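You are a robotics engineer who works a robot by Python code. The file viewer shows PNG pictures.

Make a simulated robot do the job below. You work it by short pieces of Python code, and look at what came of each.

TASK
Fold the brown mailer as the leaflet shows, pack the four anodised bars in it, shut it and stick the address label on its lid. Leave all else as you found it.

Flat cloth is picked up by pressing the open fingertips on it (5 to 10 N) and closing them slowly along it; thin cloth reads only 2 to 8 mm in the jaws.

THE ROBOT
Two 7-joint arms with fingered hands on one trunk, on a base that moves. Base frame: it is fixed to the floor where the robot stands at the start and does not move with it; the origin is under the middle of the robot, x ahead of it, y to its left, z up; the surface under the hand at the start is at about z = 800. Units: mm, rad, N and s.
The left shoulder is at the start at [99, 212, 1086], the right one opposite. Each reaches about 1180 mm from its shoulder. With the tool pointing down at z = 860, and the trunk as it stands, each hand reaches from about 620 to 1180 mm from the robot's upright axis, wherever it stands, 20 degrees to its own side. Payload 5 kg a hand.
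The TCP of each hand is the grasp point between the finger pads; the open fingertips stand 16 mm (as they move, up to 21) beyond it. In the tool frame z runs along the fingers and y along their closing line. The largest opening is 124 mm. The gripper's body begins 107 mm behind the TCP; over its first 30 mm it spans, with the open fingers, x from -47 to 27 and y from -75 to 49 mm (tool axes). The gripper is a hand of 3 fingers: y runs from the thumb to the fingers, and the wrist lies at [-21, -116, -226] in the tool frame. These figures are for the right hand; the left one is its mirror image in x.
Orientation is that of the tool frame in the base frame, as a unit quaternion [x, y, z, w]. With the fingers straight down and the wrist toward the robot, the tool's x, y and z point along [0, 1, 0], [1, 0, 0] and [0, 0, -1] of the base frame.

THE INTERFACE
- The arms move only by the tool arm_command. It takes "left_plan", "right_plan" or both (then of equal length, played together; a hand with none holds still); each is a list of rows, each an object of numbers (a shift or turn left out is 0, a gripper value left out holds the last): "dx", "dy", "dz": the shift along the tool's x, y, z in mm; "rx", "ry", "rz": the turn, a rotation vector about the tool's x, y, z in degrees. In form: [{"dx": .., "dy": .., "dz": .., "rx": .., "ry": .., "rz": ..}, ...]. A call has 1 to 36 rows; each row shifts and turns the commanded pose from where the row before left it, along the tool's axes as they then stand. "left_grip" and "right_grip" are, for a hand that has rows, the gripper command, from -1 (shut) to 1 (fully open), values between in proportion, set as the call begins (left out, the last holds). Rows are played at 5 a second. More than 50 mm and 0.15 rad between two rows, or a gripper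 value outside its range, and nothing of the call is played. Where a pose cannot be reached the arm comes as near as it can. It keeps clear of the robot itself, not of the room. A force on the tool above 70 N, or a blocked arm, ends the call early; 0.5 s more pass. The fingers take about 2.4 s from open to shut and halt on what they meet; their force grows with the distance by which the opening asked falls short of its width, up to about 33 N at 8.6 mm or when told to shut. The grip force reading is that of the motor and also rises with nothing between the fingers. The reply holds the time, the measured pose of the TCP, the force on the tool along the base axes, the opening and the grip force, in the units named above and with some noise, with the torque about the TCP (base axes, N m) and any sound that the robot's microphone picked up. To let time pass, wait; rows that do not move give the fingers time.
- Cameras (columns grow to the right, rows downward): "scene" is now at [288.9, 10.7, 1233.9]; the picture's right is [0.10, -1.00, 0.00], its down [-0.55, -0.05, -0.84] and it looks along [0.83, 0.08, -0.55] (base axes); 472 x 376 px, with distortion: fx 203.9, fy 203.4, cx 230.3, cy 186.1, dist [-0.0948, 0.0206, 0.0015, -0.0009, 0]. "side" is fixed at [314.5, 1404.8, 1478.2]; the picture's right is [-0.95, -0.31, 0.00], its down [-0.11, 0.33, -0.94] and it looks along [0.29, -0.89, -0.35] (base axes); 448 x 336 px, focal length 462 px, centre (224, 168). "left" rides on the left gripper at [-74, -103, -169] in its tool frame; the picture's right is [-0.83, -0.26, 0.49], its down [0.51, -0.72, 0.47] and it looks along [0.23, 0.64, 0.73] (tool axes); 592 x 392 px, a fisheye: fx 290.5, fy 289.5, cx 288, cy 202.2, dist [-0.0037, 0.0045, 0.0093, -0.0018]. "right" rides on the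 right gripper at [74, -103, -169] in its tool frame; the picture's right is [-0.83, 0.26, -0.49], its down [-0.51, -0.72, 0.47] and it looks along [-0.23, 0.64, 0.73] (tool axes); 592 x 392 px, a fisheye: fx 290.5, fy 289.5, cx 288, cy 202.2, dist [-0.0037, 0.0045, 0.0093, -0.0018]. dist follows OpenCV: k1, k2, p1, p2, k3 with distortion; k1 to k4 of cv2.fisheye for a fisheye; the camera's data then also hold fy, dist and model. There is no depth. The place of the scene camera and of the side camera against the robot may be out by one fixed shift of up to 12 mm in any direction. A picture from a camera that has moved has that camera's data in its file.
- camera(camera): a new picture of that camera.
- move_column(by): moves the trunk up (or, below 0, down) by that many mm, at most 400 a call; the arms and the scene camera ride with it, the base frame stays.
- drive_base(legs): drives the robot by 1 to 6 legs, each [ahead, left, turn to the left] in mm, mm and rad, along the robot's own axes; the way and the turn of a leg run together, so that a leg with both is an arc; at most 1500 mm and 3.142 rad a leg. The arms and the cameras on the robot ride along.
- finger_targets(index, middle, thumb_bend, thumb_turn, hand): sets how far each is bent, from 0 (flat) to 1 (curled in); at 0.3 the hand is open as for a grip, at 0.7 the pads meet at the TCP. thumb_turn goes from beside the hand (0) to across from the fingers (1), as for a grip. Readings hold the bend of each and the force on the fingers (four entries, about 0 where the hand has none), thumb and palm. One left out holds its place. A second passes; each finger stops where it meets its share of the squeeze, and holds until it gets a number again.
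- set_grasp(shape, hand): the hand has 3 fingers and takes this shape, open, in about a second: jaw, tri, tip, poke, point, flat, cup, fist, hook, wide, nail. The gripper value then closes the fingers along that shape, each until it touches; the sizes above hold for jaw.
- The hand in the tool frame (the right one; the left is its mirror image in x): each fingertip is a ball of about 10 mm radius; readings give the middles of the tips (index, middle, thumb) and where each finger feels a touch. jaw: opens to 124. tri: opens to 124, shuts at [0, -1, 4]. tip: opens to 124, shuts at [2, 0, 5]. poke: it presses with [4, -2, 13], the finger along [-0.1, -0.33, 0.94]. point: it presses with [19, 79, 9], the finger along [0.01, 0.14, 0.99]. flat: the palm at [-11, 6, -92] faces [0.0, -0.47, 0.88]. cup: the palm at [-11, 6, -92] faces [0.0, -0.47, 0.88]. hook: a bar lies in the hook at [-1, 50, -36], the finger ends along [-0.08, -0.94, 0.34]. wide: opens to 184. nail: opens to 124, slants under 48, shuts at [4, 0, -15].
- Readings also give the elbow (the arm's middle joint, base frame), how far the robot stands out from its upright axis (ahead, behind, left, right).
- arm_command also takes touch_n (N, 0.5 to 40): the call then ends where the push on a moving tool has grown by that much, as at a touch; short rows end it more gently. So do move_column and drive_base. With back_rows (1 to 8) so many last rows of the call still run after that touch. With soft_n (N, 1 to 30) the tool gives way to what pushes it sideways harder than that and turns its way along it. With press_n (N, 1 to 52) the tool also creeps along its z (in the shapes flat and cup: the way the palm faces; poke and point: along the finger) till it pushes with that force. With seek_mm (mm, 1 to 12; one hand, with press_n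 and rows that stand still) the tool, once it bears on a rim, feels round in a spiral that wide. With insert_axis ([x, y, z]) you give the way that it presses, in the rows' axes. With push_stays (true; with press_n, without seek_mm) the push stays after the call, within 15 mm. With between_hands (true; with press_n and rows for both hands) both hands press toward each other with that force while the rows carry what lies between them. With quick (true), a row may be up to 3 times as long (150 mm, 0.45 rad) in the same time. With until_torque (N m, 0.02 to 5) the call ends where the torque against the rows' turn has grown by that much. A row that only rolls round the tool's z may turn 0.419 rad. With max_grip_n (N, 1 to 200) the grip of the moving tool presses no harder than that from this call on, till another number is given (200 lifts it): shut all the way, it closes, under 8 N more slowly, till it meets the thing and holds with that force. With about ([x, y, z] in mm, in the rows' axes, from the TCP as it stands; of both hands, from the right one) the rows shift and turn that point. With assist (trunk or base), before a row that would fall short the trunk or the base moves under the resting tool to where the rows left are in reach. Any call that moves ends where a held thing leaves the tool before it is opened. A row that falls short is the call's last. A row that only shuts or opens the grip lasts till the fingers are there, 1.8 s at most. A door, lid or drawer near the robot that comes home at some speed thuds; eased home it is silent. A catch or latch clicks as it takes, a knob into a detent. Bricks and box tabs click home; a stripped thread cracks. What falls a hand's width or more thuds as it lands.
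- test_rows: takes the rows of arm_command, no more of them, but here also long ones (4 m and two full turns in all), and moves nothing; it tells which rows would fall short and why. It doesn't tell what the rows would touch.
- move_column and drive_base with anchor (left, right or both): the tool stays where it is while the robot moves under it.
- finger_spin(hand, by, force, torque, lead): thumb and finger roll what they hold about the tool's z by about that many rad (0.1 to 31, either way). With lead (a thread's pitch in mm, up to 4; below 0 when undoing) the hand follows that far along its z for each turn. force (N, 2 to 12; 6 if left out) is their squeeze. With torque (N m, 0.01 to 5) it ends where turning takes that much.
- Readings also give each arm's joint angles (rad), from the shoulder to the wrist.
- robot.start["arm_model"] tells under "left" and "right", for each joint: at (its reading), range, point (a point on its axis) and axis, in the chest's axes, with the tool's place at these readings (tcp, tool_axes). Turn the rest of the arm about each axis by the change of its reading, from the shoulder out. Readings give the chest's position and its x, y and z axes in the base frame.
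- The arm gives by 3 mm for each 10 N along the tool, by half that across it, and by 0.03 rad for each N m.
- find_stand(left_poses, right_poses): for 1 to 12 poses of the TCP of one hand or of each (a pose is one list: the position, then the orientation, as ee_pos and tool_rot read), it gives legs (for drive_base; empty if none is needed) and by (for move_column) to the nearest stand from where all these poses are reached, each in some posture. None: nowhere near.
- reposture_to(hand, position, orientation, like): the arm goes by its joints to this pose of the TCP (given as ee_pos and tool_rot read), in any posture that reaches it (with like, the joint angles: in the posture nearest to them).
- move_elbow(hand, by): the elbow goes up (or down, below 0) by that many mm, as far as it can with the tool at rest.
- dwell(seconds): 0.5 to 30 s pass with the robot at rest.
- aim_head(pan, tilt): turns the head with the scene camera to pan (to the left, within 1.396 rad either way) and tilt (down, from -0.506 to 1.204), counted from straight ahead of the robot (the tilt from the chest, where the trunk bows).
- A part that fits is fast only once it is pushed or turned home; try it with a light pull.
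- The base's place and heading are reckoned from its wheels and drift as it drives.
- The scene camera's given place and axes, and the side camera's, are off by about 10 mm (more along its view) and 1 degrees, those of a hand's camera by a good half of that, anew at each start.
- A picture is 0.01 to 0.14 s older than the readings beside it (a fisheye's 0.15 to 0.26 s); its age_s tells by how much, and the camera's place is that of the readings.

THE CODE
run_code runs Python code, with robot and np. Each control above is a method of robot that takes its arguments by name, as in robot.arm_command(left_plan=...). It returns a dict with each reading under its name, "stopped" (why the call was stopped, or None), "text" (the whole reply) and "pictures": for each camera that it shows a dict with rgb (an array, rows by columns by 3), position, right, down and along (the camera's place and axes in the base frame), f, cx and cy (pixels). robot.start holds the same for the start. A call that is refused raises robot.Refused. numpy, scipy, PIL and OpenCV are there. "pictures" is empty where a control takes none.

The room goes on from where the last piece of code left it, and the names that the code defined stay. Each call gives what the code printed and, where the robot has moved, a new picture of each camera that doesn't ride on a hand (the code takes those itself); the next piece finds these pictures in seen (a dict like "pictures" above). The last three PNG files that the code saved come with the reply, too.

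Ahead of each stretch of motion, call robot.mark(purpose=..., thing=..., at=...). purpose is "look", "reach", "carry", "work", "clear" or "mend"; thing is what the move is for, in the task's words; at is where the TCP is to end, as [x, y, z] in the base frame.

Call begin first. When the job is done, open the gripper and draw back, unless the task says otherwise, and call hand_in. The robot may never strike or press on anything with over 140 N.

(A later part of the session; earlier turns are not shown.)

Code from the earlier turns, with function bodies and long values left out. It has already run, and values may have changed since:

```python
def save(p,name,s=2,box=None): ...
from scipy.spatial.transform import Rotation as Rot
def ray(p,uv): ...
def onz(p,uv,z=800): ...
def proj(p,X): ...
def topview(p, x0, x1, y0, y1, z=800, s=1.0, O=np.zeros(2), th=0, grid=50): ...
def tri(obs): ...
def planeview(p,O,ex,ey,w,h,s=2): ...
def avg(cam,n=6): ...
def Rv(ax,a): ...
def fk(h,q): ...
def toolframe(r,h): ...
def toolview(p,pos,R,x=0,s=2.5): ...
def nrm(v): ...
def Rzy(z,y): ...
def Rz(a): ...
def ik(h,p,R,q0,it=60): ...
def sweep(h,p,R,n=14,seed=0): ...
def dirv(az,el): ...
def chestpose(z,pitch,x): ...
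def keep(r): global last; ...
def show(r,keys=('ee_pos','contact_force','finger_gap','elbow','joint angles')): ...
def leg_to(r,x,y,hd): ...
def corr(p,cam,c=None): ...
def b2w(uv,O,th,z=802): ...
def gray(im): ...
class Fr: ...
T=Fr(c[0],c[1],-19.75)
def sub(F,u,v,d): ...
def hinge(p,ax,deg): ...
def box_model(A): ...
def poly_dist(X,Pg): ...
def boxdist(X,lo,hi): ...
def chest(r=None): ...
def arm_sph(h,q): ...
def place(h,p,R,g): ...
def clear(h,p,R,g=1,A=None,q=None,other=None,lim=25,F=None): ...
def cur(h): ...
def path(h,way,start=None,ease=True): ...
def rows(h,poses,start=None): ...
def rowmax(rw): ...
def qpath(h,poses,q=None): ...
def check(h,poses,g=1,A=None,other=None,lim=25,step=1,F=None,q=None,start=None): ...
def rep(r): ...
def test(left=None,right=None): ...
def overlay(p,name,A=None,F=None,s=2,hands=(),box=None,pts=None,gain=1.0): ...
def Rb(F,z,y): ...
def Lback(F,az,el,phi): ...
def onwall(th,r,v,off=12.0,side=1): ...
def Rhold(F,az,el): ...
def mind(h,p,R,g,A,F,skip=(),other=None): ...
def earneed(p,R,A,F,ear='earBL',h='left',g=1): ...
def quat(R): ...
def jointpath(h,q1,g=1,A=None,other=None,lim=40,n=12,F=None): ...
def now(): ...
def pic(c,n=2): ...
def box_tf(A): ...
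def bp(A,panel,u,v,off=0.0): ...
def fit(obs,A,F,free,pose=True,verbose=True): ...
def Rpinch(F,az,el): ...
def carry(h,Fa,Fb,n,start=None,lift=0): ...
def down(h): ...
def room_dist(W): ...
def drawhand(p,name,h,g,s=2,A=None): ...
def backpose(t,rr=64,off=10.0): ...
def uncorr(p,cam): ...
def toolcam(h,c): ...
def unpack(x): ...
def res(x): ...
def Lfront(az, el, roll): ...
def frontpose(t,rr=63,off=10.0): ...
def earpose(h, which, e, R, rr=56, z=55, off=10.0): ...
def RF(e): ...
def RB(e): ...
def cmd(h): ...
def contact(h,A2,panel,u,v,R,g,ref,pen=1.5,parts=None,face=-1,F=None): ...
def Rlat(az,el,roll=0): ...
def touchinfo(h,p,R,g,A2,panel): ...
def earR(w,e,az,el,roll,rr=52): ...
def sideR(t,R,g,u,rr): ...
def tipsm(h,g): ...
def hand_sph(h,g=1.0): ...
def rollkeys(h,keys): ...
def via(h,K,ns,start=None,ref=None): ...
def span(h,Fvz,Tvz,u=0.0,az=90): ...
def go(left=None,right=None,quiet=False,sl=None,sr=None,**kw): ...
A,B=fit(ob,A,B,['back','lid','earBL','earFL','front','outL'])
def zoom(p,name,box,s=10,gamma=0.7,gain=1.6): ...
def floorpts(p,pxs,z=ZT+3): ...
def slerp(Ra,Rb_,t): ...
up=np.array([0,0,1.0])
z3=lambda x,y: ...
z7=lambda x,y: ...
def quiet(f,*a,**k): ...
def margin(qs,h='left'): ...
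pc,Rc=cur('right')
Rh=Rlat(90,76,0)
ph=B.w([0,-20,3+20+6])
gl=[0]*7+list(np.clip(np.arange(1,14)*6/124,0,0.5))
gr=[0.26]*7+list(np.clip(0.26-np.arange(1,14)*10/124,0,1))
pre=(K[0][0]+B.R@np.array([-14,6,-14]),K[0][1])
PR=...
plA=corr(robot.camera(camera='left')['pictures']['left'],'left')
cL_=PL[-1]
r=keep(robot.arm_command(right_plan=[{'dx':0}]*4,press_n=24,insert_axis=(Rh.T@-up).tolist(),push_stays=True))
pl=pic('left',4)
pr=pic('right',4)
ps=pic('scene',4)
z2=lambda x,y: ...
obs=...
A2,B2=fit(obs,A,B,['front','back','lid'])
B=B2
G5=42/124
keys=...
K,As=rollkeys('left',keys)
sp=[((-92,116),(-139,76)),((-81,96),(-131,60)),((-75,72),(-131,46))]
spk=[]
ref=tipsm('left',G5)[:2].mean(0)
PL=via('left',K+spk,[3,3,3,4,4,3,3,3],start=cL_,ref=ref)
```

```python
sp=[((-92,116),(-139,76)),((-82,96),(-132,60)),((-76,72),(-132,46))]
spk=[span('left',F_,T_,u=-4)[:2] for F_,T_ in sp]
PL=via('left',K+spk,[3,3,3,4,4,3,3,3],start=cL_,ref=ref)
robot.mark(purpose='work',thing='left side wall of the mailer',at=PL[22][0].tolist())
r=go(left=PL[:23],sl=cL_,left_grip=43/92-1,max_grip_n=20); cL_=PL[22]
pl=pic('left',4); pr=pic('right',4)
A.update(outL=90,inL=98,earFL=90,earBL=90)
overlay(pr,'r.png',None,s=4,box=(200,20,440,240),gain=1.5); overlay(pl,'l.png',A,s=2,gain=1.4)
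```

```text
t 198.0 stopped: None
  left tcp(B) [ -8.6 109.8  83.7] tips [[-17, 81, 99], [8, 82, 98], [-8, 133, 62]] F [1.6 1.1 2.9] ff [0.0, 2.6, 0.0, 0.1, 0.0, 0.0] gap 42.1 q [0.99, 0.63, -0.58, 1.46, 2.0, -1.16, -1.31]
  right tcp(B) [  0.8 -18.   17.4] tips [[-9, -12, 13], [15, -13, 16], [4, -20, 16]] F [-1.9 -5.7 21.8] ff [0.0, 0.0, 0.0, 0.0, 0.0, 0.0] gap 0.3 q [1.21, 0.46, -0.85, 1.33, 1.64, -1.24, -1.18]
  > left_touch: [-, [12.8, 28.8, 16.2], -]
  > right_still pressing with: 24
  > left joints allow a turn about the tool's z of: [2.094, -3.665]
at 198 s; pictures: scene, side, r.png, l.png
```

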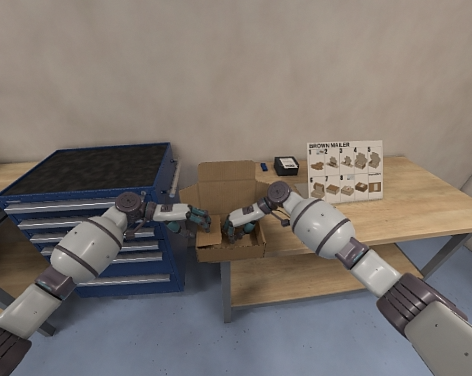

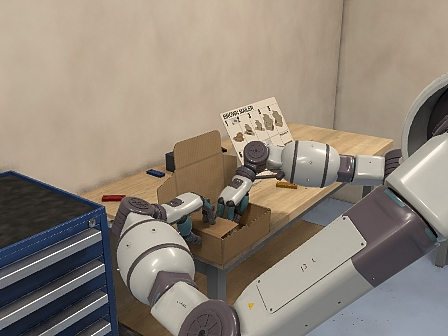

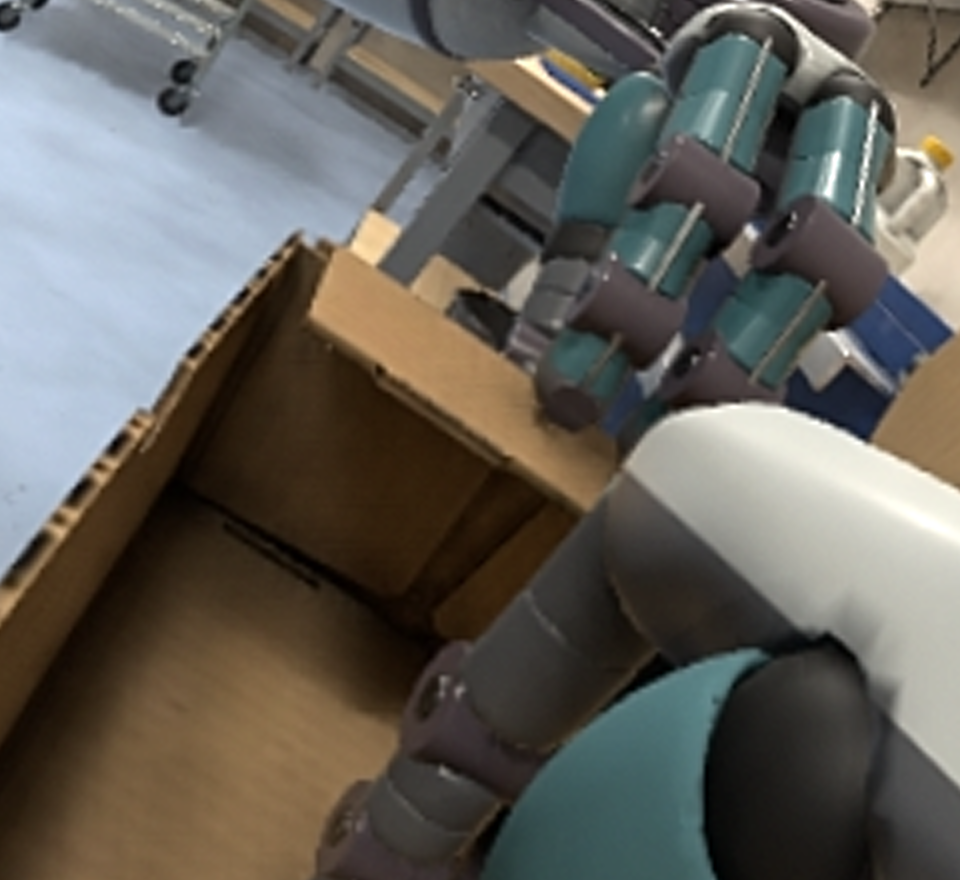

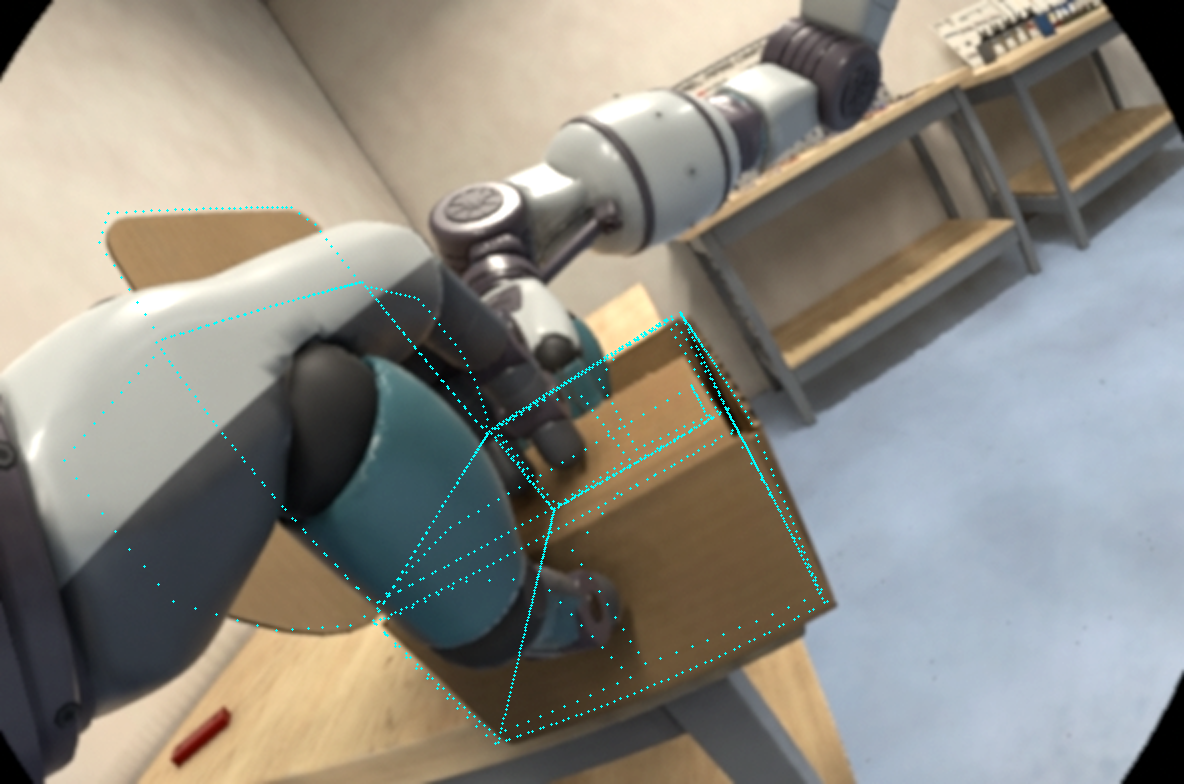

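```python
sp=[((-76,72),(-132,46)),((-71,42),(-132,33))]
spk=[span('left',F_,T_,u=-6)[:2] for F_,T_ in sp]
PL=via('left',spk,[3,4],start=cL_,ref=ref)
check('left',PL,G5,{**A,'inL':150},other=place('right',*cur('right'),0)[0],lim=6,start=cL_)
robot.mark(purpose='work',thing='left side wall of the mailer',at=PL[-1][0].tolist())
r=go(left=PL,sl=cL_,touch_n=12); 
pl=pic('left',4); pr=pic('right',4)
A.update(inL=148)
overlay(pr,'r.png',None,s=4,box=(200,20,440,240),gain=1.5); overlay(pl,'l.png',None,s=4,box=(260,140,480,340),gain=1.5)
```

```text
left 7 rows, max (np.float64(7.9), np.float64(0.095))
   0 ['earFL:thb_tip:0', 'outL:thb_tip:-3']  
   1 ['earFL:thb_tip:0', 'outL:thb_tip:-3']  
   2 ['earFL:thb_tip:1', 'outL:thb_tip:-2']  
   3 ['earFL:thb_tip:2', 'outL:thb_tip:-1']  
   4 ['earFL:thb_tip:3', 'outL:thb_tip:-0', 'inL:mid_tip:5']  
   5 ['earFL:thb_tip:3', 'outL:thb_tip:0', 'inL:mid_tip:2']  
   6 ['earFL:thb_tip:3', 'outL:thb_tip:0', 'inL:idx_tip:1']  
   q end [ 1.18  0.65 -0.85  1.53  1.59 -1.19 -0.96] elbow [-279.  428.  218.]
t 200.3 stopped: None
  left tcp(B) [ -8.4 102.   42.1] tips [[-17, 70, 42], [8, 71, 42], [-8, 133, 34]] F [ 0.6 -1.   2.4] ff [0.9, 1.3, 0.0, 0.0, 0.0, 0.0] gap 41.5 q [1.18, 0.65, -0.85, 1.53, 1.58, -1.19, -0.96]
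  right tcp(B) [  0.9 -18.1  17.3] tips [[-9, -12, 13], [15, -13, 16], [4, -20, 16]] F [-2.7 -3.3 22.9] ff [0.0, 0.1, 0.0, 0.1, 0.1, 0.0] gap 0.3 q [1.21, 0.46, -0.85, 1.32, 1.64, -1.24, -1.18]
  > left_touch: [[-8.4, 23.7, 8.6], [16.2, 23.2, 9.4], -]
  > right_still pressing with: 24
  > left joints allow a turn about the tool's z of: [2.269, -2.443]
at 200 s; pictures: scene, side, r.png, l.png
```

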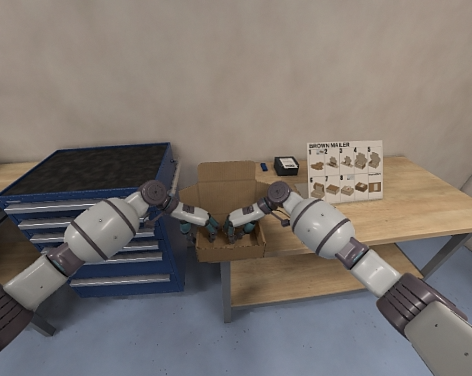

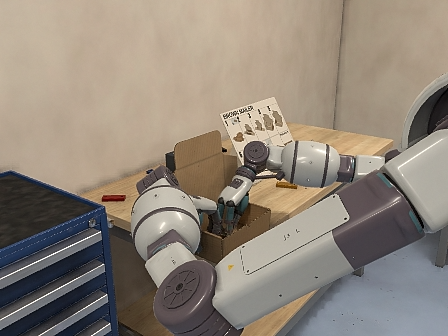

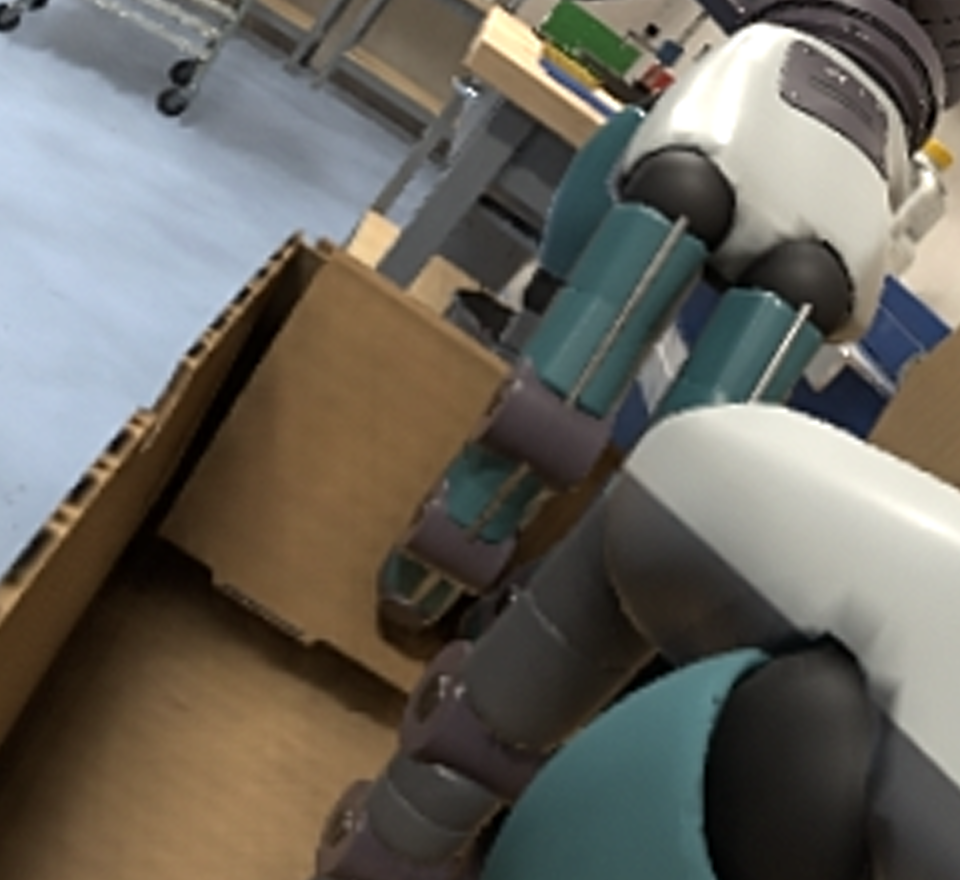

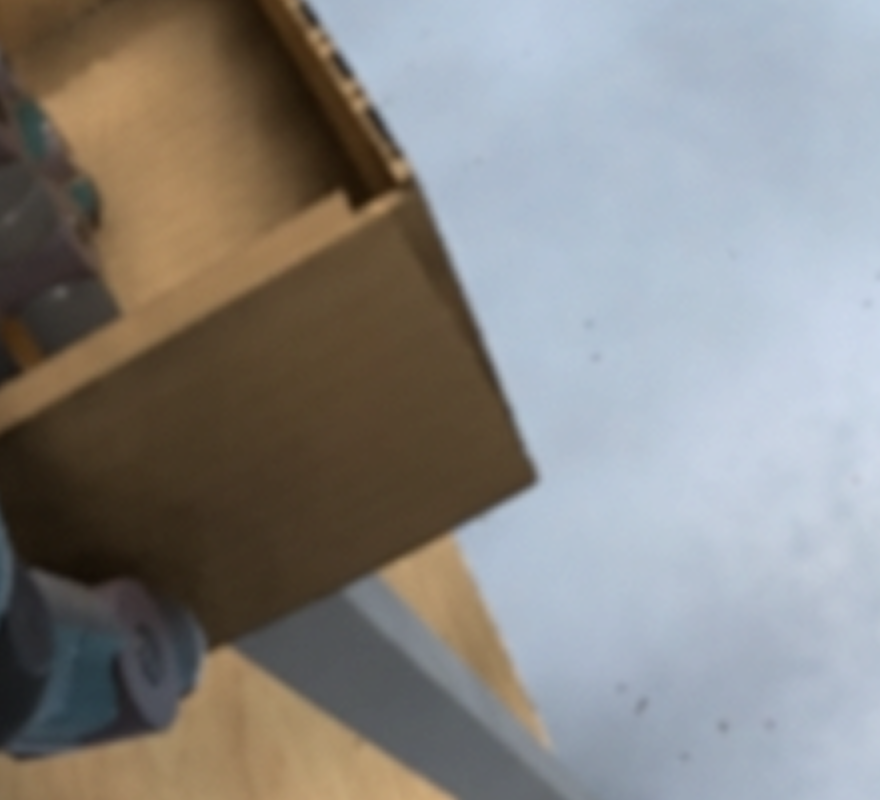

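```python
p2,R2L,_=span('left',(-98.5,27),(-129,27),u=-6); p2=B.w([-8,118,31])
st=PL[-1]
P=path('left',[(5,p2,R2L)],start=st)+[(p2,R2L)]*3
robot.mark(purpose='work',thing='left side wall of the mailer',at=p2.tolist())
r=go(left=P,sl=st,left_grip=-1,max_grip_n=16); cL_=(p2,R2L)
print(r['left_fingertips'])
pl=pic('left',4); pr=pic('right',6)
overlay(pr,'r.png',None,s=7,box=(225,65,360,195),gain=1.9); overlay(pl,'l.png',None,s=4,box=(260,140,480,340),gain=1.5)
```

```text
t 202.1 stopped: None
  left tcp(B) [ -9.4 112.9  34.8] tips [[-18, 90, 31], [7, 89, 33], [-11, 130, 33]] F [-0.7 -9.1  6.5] ff [12.6, 2.8, 0.1, 0.1, 5.0, 0.0] gap 31.1 q [1.22, 0.66, -0.9, 1.54, 1.48, -1.24, -0.89]
  right tcp(B) [  1.5 -18.8  16.8] tips [[-7, -11, 14], [16, -14, 15], [4, -20, 16]] F [-0.9 -2.6 23.4] ff [0.0, 0.0, 0.0, 0.0, 61.4, 0.1] gap 0.3 q [1.21, 0.46, -0.85, 1.32, 1.64, -1.24, -1.18]
  > left_mean force: [-3.71, -8.31, 7.15]
  > left_touch: [[-8.5, 17.2, 5.6], [17.0, 17.8, 4.9], [-0.6, -8.6, 1.2]]
  > right_mean force: [-1.81, -2.07, 23.83]
  > right_still pressing with: 24
  > right_touch: [-, -, [0.1, 0.0, 6.9]]
  > left joints allow a turn about the tool's z of: [2.443, -2.443]
[[-8.7, 22.8, 3.6], [16.3, 23.8, 2.1], [-1.3, -17.6, 1.1]]
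at 202 s; pictures: scene, side, r.png, l.png
```

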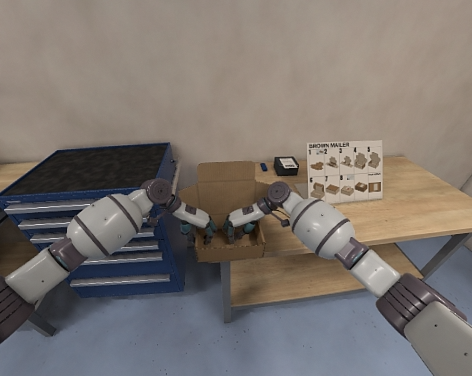

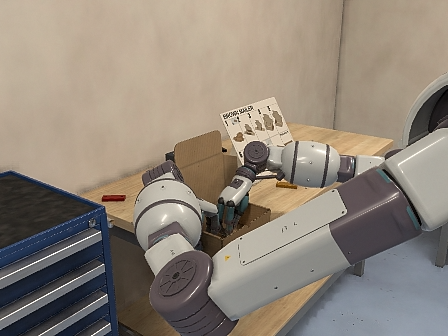

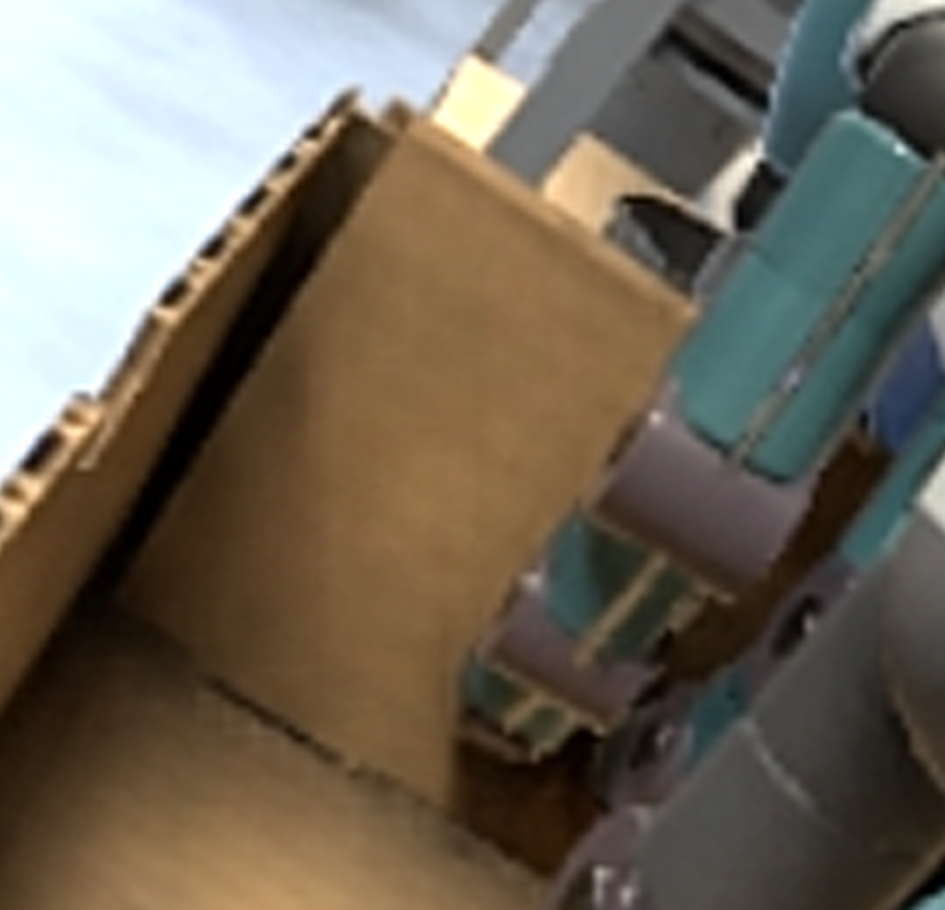

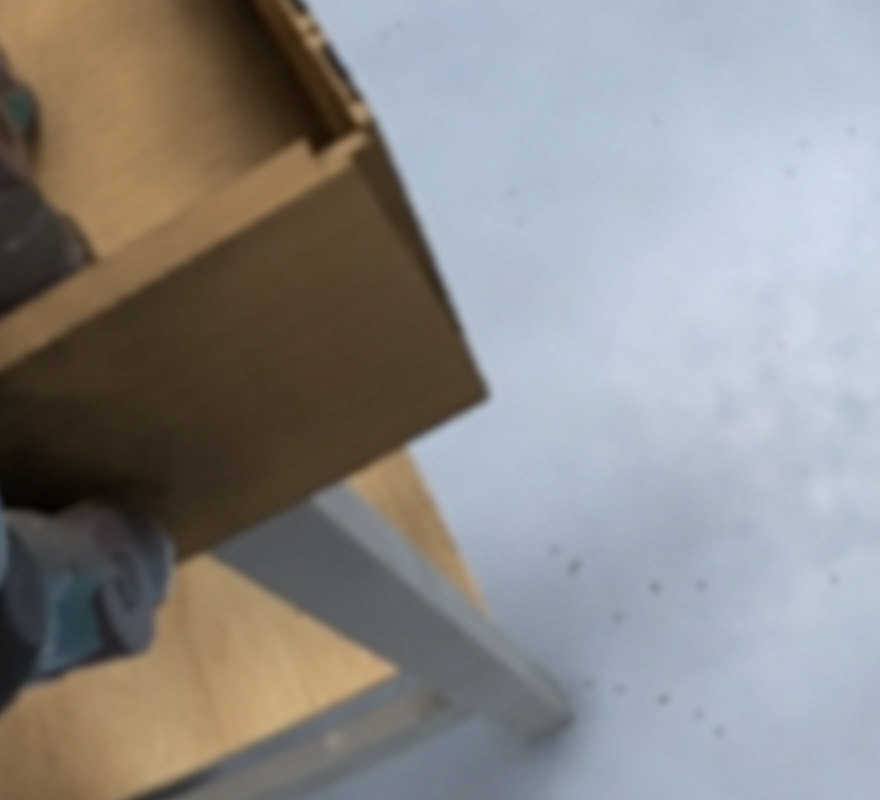

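```python
p3=B.w([-8,117.5,37])
P=path('left',[(2,p3,R2L)],start=cL_)+[(p3,R2L)]*4
robot.mark(purpose='work',thing='left side wall of the mailer',at=p3.tolist())
r=go(left=P,sl=cL_,left_grip=-1,max_grip_n=30); cL_=(p3,R2L)
print(r['left_fingertips'])
pl=pic('left',4); pr=pic('right',6)
overlay(pr,'r.png',None,s=7,box=(225,65,360,195),gain=1.9); overlay(pl,'l.png',None,s=4,box=(260,140,480,340),gain=1.5)
```

```text
t 203.7 stopped: None
  left tcp(B) [ -7.7 119.1  37.6] tips [[-14, 107, 34], [10, 107, 35], [-8, 130, 36]] F [-4.1  3.1 -1.9] ff [15.0, 5.7, 0.0, 0.1, 23.7, 0.0] gap 10.8 q [1.23, 0.66, -0.9, 1.55, 1.48, -1.24, -0.88]
  right tcp(B) [  1.  -17.1  16.9] tips [[-8, -9, 14], [16, -12, 15], [3, -18, 16]] F [-1.1 -3.1 23.6] ff [0.0, 0.0, 0.1, 0.1, 0.0, 0.1] gap 0.3 q [1.21, 0.46, -0.85, 1.32, 1.64, -1.24, -1.18]
  > left_mean force: [-0.44, 1.61, -3.61]
  > left_touch: [[-7.1, 7.0, 3.7], [15.6, 6.7, 2.9], [-0.3, -4.1, 2.2]]
  > right_mean force: [-3.21, -2.48, 23.64]
  > right_still pressing with: 24
  > left joints allow a turn about the tool's z of: [2.443, -2.443]
[[-6.7, 12.2, 3.5], [17.3, 12.3, 2.7], [-0.2, -10.9, 1.6]]
at 204 s; pictures: scene, side, r.png, l.png
```

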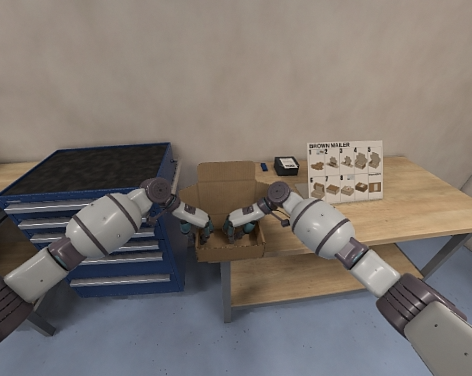

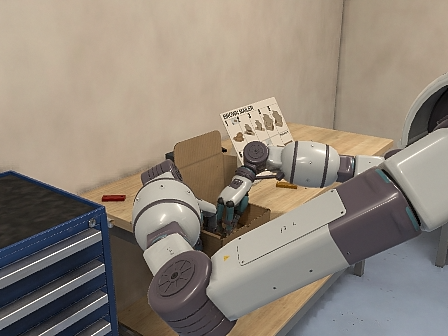

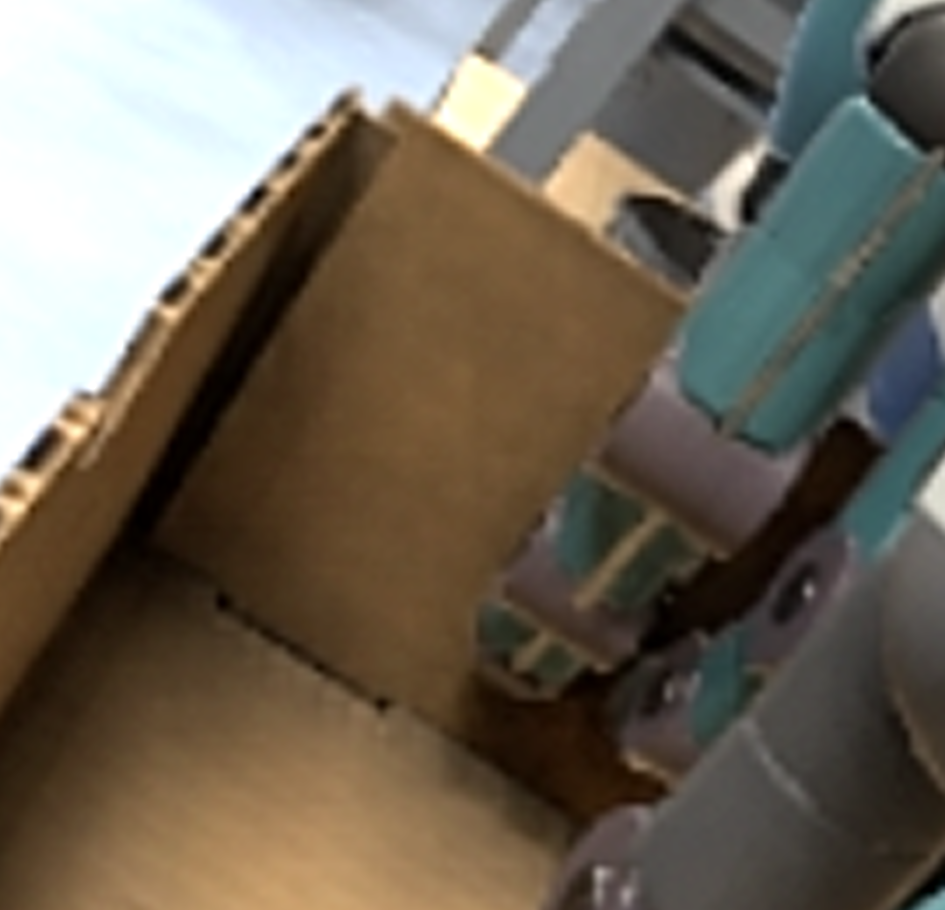

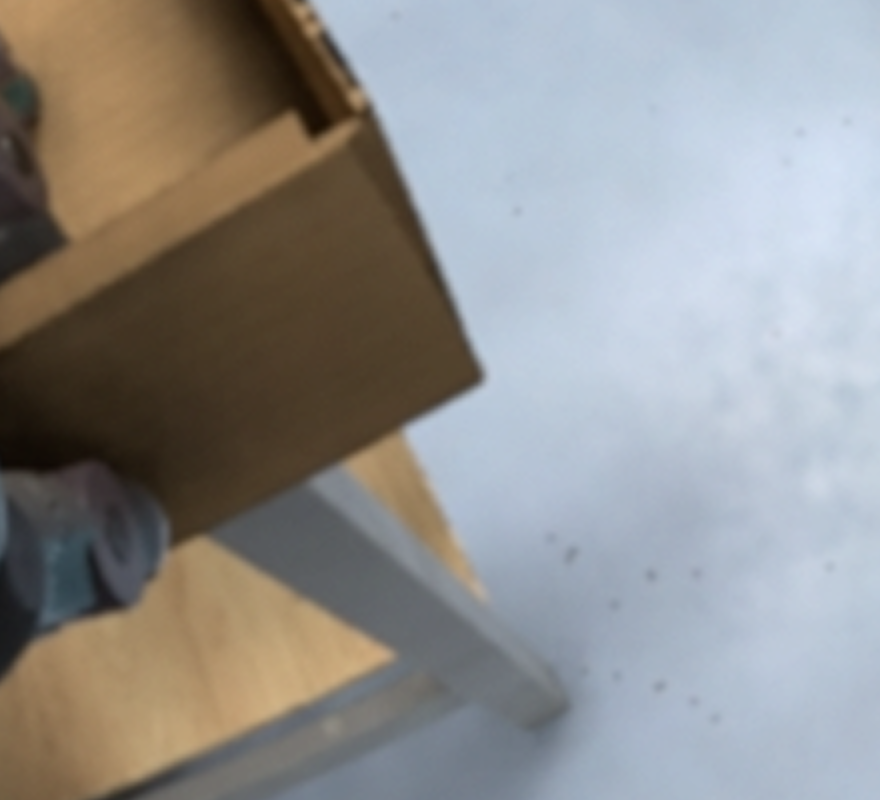

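```python
A.update(inL=180,outL=90)
Bn=sub(T,140,-165,0)
IDXR=np.array([8.5,5.5,5.0])
pLn=Bn.w(B.l(cur('left')[0])); RLn=Bn.R@B.R.T@cur('left')[1]
oL=place('left',pLn,RLn,0.06)[0]
Bsave=B; B=Bn
pc,Rc=cur('right')
for az,el,ro,u in [(60,45,-20,-56),(50,45,-30,-56),(40,45,-35,-56),(30,45,-40,-56),(60,40,-35,-56),(70,45,-35,-56),(45,50,-45,-56),(60,50,-45,-56)]:
    Rq=Rlat(az,el,ro); pq=B.w([u,111,86+9])-Rq@IDXR
    qs=qpath('right',path('right',[(6,pc+up*110+T.R@np.array([30,-30,0]),Rc),(8,pq,Rq)]))
    print(az,el,ro,[x for x in clear('right',pq,Rq,0,A,qs[-1][0],other=oL,lim=30) if 'L:' not in x],np.round(qs[-1][0],2),margin(qs,'right'),round(np.degrees(Rot.from_matrix(Rc.T@Rq).magnitude())))
B=Bsave
```

```text
60 45 -20 ['front:thb:13', 'other:mid:-8'] [ 0.98  0.42 -0.57  1.46  1.85 -0.95 -1.45] (np.float64(0.65), np.float64(0.2), np.float64(2.1)) 34
50 45 -30 ['front:thb:13', 'other:mid:-4'] [ 0.96  0.45 -0.59  1.55  1.76 -0.86 -1.45] (np.float64(0.65), np.float64(0.2), np.float64(2.2)) 35
40 45 -35 ['front:thb:11', 'other:mid:-2'] [ 0.93  0.49 -0.63  1.65  1.6  -0.71 -1.33] (np.float64(0.65), np.float64(0.2), np.float64(2.4)) 38
30 45 -40 ['front:thb:9', 'other:mid:-1'] [ 0.93  0.53 -0.69  1.73  1.36 -0.58 -1.11] (np.float64(0.65), np.float64(0.2), np.float64(2.6)) 41
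60 40 -35 ['front:thb:19', 'other:mid:-0'] [ 1.02  0.38 -0.55  1.37  1.94 -1.12 -1.76] (np.float64(0.65), np.float64(0.2), np.float64(2.3)) 39
70 45 -35 ['front:idx_tip:20', 'other:thb:-2'] [ 1.14  0.36 -0.62  1.23  1.95 -1.31 -1.78] (np.float64(0.65), np.float64(0.1), np.float64(2.1)) 36
45 50 -45 ['front:idx_tip:21', 'other:mid:1'] [ 1.05  0.47 -0.67  1.55  1.67 -0.94 -1.47] (np.float64(0.65), np.float64(0.1), np.float64(1.9)) 31
60 50 -45 ['front:idx_tip:20', 'other:thb:-0'] [ 1.14  0.4  -0.67  1.35  1.83 -1.22 -1.71] (np.float64(0.65), np.float64(0.1), np.float64(1.8)) 33
at 204 s; pictures: none, as the robot has not moved
```

```python
Ba=B
def Fmix(Fa,Fb,t): return Fr(Fa.x+(Fb.x-Fa.x)*t,Fa.y+(Fb.y-Fa.y)*t,Fa.deg+(Fb.deg-Fa.deg)*t)
ts=np.r_[0,0,0.5-0.5*np.cos(np.pi*np.arange(1,11)/10)]
Fs=[Fmix(Ba,Bn,t) for t in ts]
lp,lR=Ba.l(cL_[0]),Ba.R.T@cL_[1]
PL=[(F.w(lp+np.array([0,0,-2.0*t**4])),F.R@lR) for F,t in zip(Fs,ts)]
Rq_=B.R.T@Rlat(45,46,-32); pq_=np.array([-52,111,86+9])-Rq_@IDXR
pc,Rc=cur('right'); c0=(pc-up*9,Rc)
Ploc=path('right',[(2,pc+up*14,Rc),(4,B.w([-8,-12,112]),slerp(Rc,B.R@Rq_,0.3)),(6,B.w(pq_+np.array([-28,-40,34])),B.R@Rq_)],start=c0)
PR=[(F.w(Ba.l(p)),F.R@Ba.R.T@R) for F,(p,R) in zip(Fs,Ploc)]
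for i,F in enumerate(Fs):
    o=clear('right',*PR[i],0,A,other=place('left',*PL[i],0.06)[0],lim=14,F=F)
    if o: print(i,o)
check('right',PR,0,None,start=c0,lim=10); check('left',PL,0.06,None,start=cL_,lim=10)
```

```text
0 ['bench:thb_tip:-5', 'floor:thb_tip:-8', 'dustR:wrist:13']
1 ['bench:thb_tip:10', 'floor:thb_tip:7']
9 ['other:mid_tip:9']
10 ['other:mid_tip:11']
11 ['other:mid_tip:14']
right 12 rows, max (np.float64(25.8), np.float64(0.097))
   0 ['bench:thb_tip:-5']  
   q end [ 0.93  0.56 -0.57  1.7   1.7  -0.8  -1.31] elbow [-429. -493.  140.]
left 12 rows, max (np.float64(17.4), np.float64(0.001))
   q end [ 1.36  0.43 -0.95  1.22  1.45 -1.26 -0.95] elbow [-208.  324.  242.]
at 204 s; pictures: none, as the robot has not moved
```

```python
Ploc=path('right',[(2,pc+up*14,Rc),(4,B.w([-12,-14,112]),slerp(Rc,B.R@Rq_,0.3)),(6,B.w(pq_+np.array([-40,-45,30])),B.R@Rq_)],start=c0)
PR=[(F.w(Ba.l(p)),F.R@Ba.R.T@R) for F,(p,R) in zip(Fs,Ploc)]
robot.mark(purpose='carry',thing='mailer (fully onto the bench)',at=PL[-1][0].tolist())
B=Bn
r=go(left=PL,right=PR,sl=cL_,sr=c0); cL_=PL[-1]
pl=pic('left',4); pr=pic('right',4); ps=pic('scene',4)
overlay(pr,'r.png',A,s=2,gain=1.3); overlay(pl,'l.png',A,s=2,gain=1.4); overlay(ps,'s.png',A,s=7,box=(170,135,330,260),gain=1.2)
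```

```text
t 207.3 stopped: None
  left tcp(B) [ -8.4 117.3  37.8] tips [[-18, 106, 34], [9, 105, 35], [-9, 128, 36]] F [-1.8  0.4  3.5] ff [15.3, 9.1, 0.0, 0.0, 25.4, 0.0] gap 10.2 q [1.36, 0.44, -0.95, 1.23, 1.46, -1.25, -0.95]
  right tcp(B) [-85.5  56.1 122.5] tips [[-91, 65, 119], [-70, 56, 129], [-83, 53, 122]] F [ 0.6  0.6 -0.5] ff [0.0, 0.0, 0.0, 0.1, 0.0, 0.0] gap 0.3 q [0.9, 0.58, -0.56, 1.73, 1.7, -0.8, -1.31]
  > left_touch: [[-9.1, 4.4, 4.0], [16.1, 6.2, 3.9], [0.4, -4.4, 2.0]]
  > left joints allow a turn about the tool's z of: [2.094, -1.92]
  > right joints allow a turn about the tool's z of: [3.316, -4.189]
at 207 s; pictures: scene, side, r.png, l.png, s.png
```

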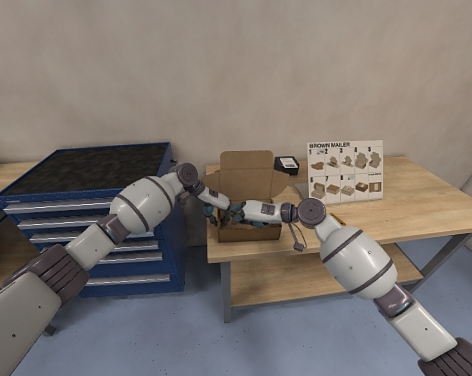

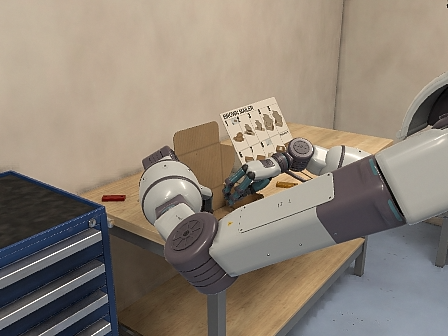

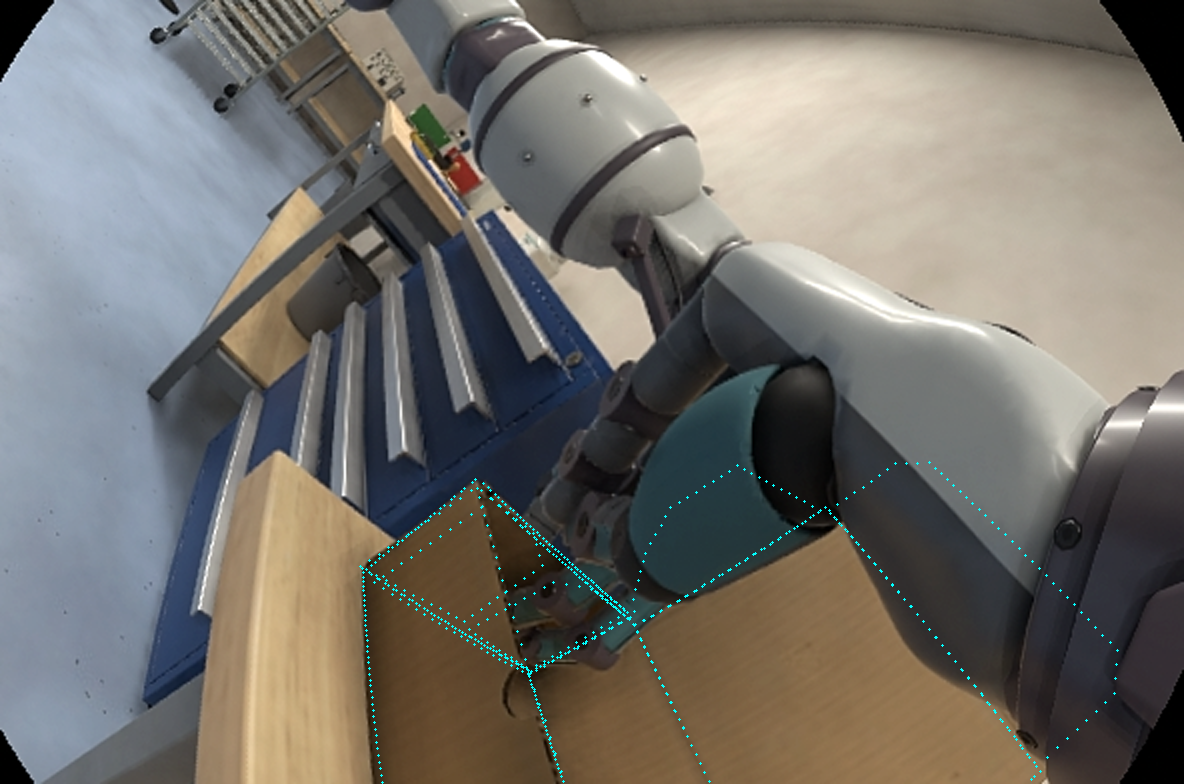

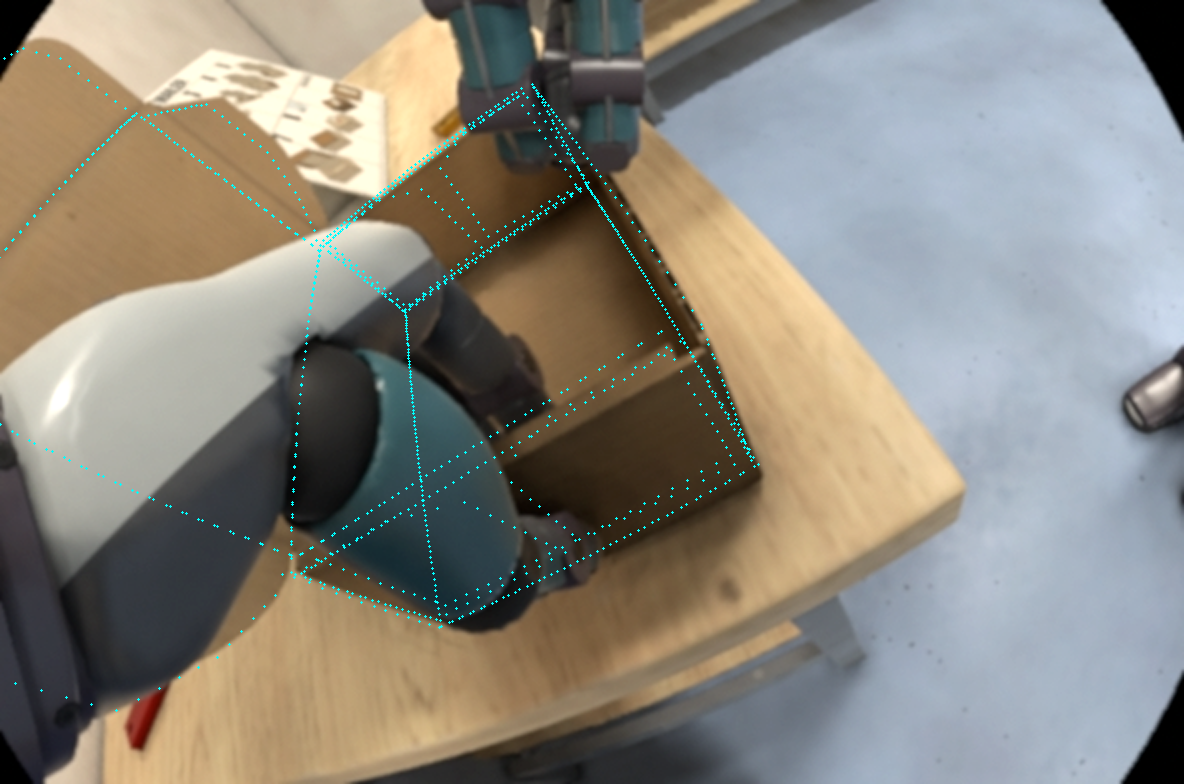

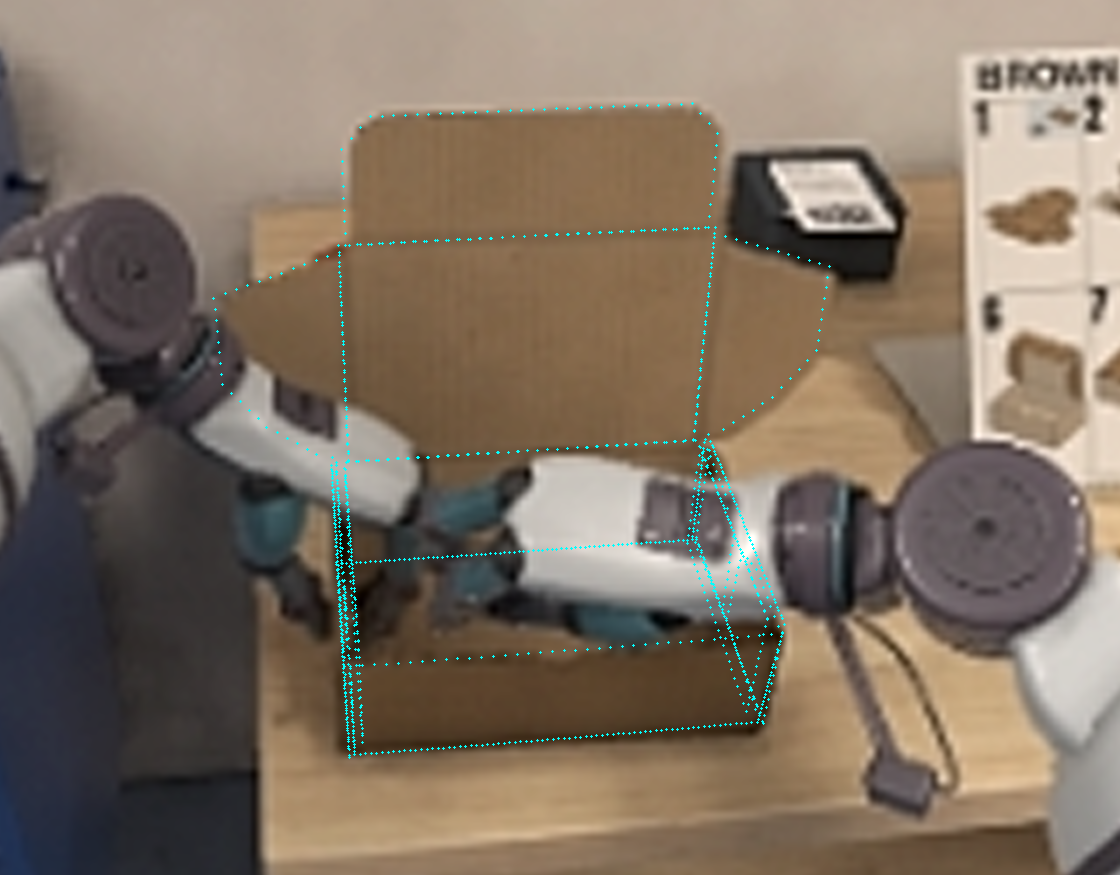

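```python
pa=B.w([11,118,36]); Ra=cL_[1]
P=[cL_]*2+path('left',[(2,pa,Ra)],start=cL_)
check('left',P,0.2,A,start=cL_,lim=12)
robot.mark(purpose='work',thing='left side wall of the mailer',at=pa.tolist())
r=go(left=P,sl=cL_,left_grip=25/92-1); cL_=(pa,Ra)
pl=pic('left',4); pr=pic('right',4)
overlay(pl,'l.png',None,s=6,box=(240,130,400,290),gain=1.7); overlay(pr,'r.png',None,s=6,box=(200,220,360,380),gain=1.9)
```

```text
left 4 rows, max (np.float64(9.5), np.float64(0.0))
   0 ['earFL:idx_tip:9', 'earBL:mid_tip:9', 'outL:thb_tip:9', 'inL:idx_tip:4']  
   1 ['earFL:idx_tip:9', 'earBL:mid_tip:9', 'outL:thb_tip:9', 'inL:idx_tip:4']  
   2 ['earFL:idx_tip:8', 'earBL:mid_tip:8', 'outL:thb_tip:9', 'inL:idx_tip:3']  
   3 ['earFL:idx_tip:10', 'earBL:mid_tip:8', 'outL:thb_tip:10', 'inL:idx_tip:3']  
   q end [ 1.38  0.41 -0.95  1.16  1.46 -1.26 -0.98] elbow [-197.  313.  249.]
t 209.9 stopped: None
  left tcp(B) [ 10.1 117.1  35. ] tips [[1, 95, 32], [26, 94, 31], [11, 140, 32]] F [ 0.7 -0.3  0.1] ff [0.0, 0.0, 0.0, 0.1, 0.1, 0.0] gap 27.1 q [1.38, 0.4, -0.94, 1.16, 1.46, -1.26, -0.99]
  right tcp(B) [-85.3  56.  122.3] tips [[-91, 65, 118], [-70, 56, 129], [-83, 53, 122]] F [-0.4  0.8 -0.2] ff [0.0, 0.0, 0.1, 0.1, 0.0, 0.1] gap 0.3 q [0.9, 0.58, -0.56, 1.73, 1.7, -0.8, -1.31]
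  > left joints allow a turn about the tool's z of: [1.222, -1.92]
at 210 s; pictures: scene, side, l.png, r.png
```

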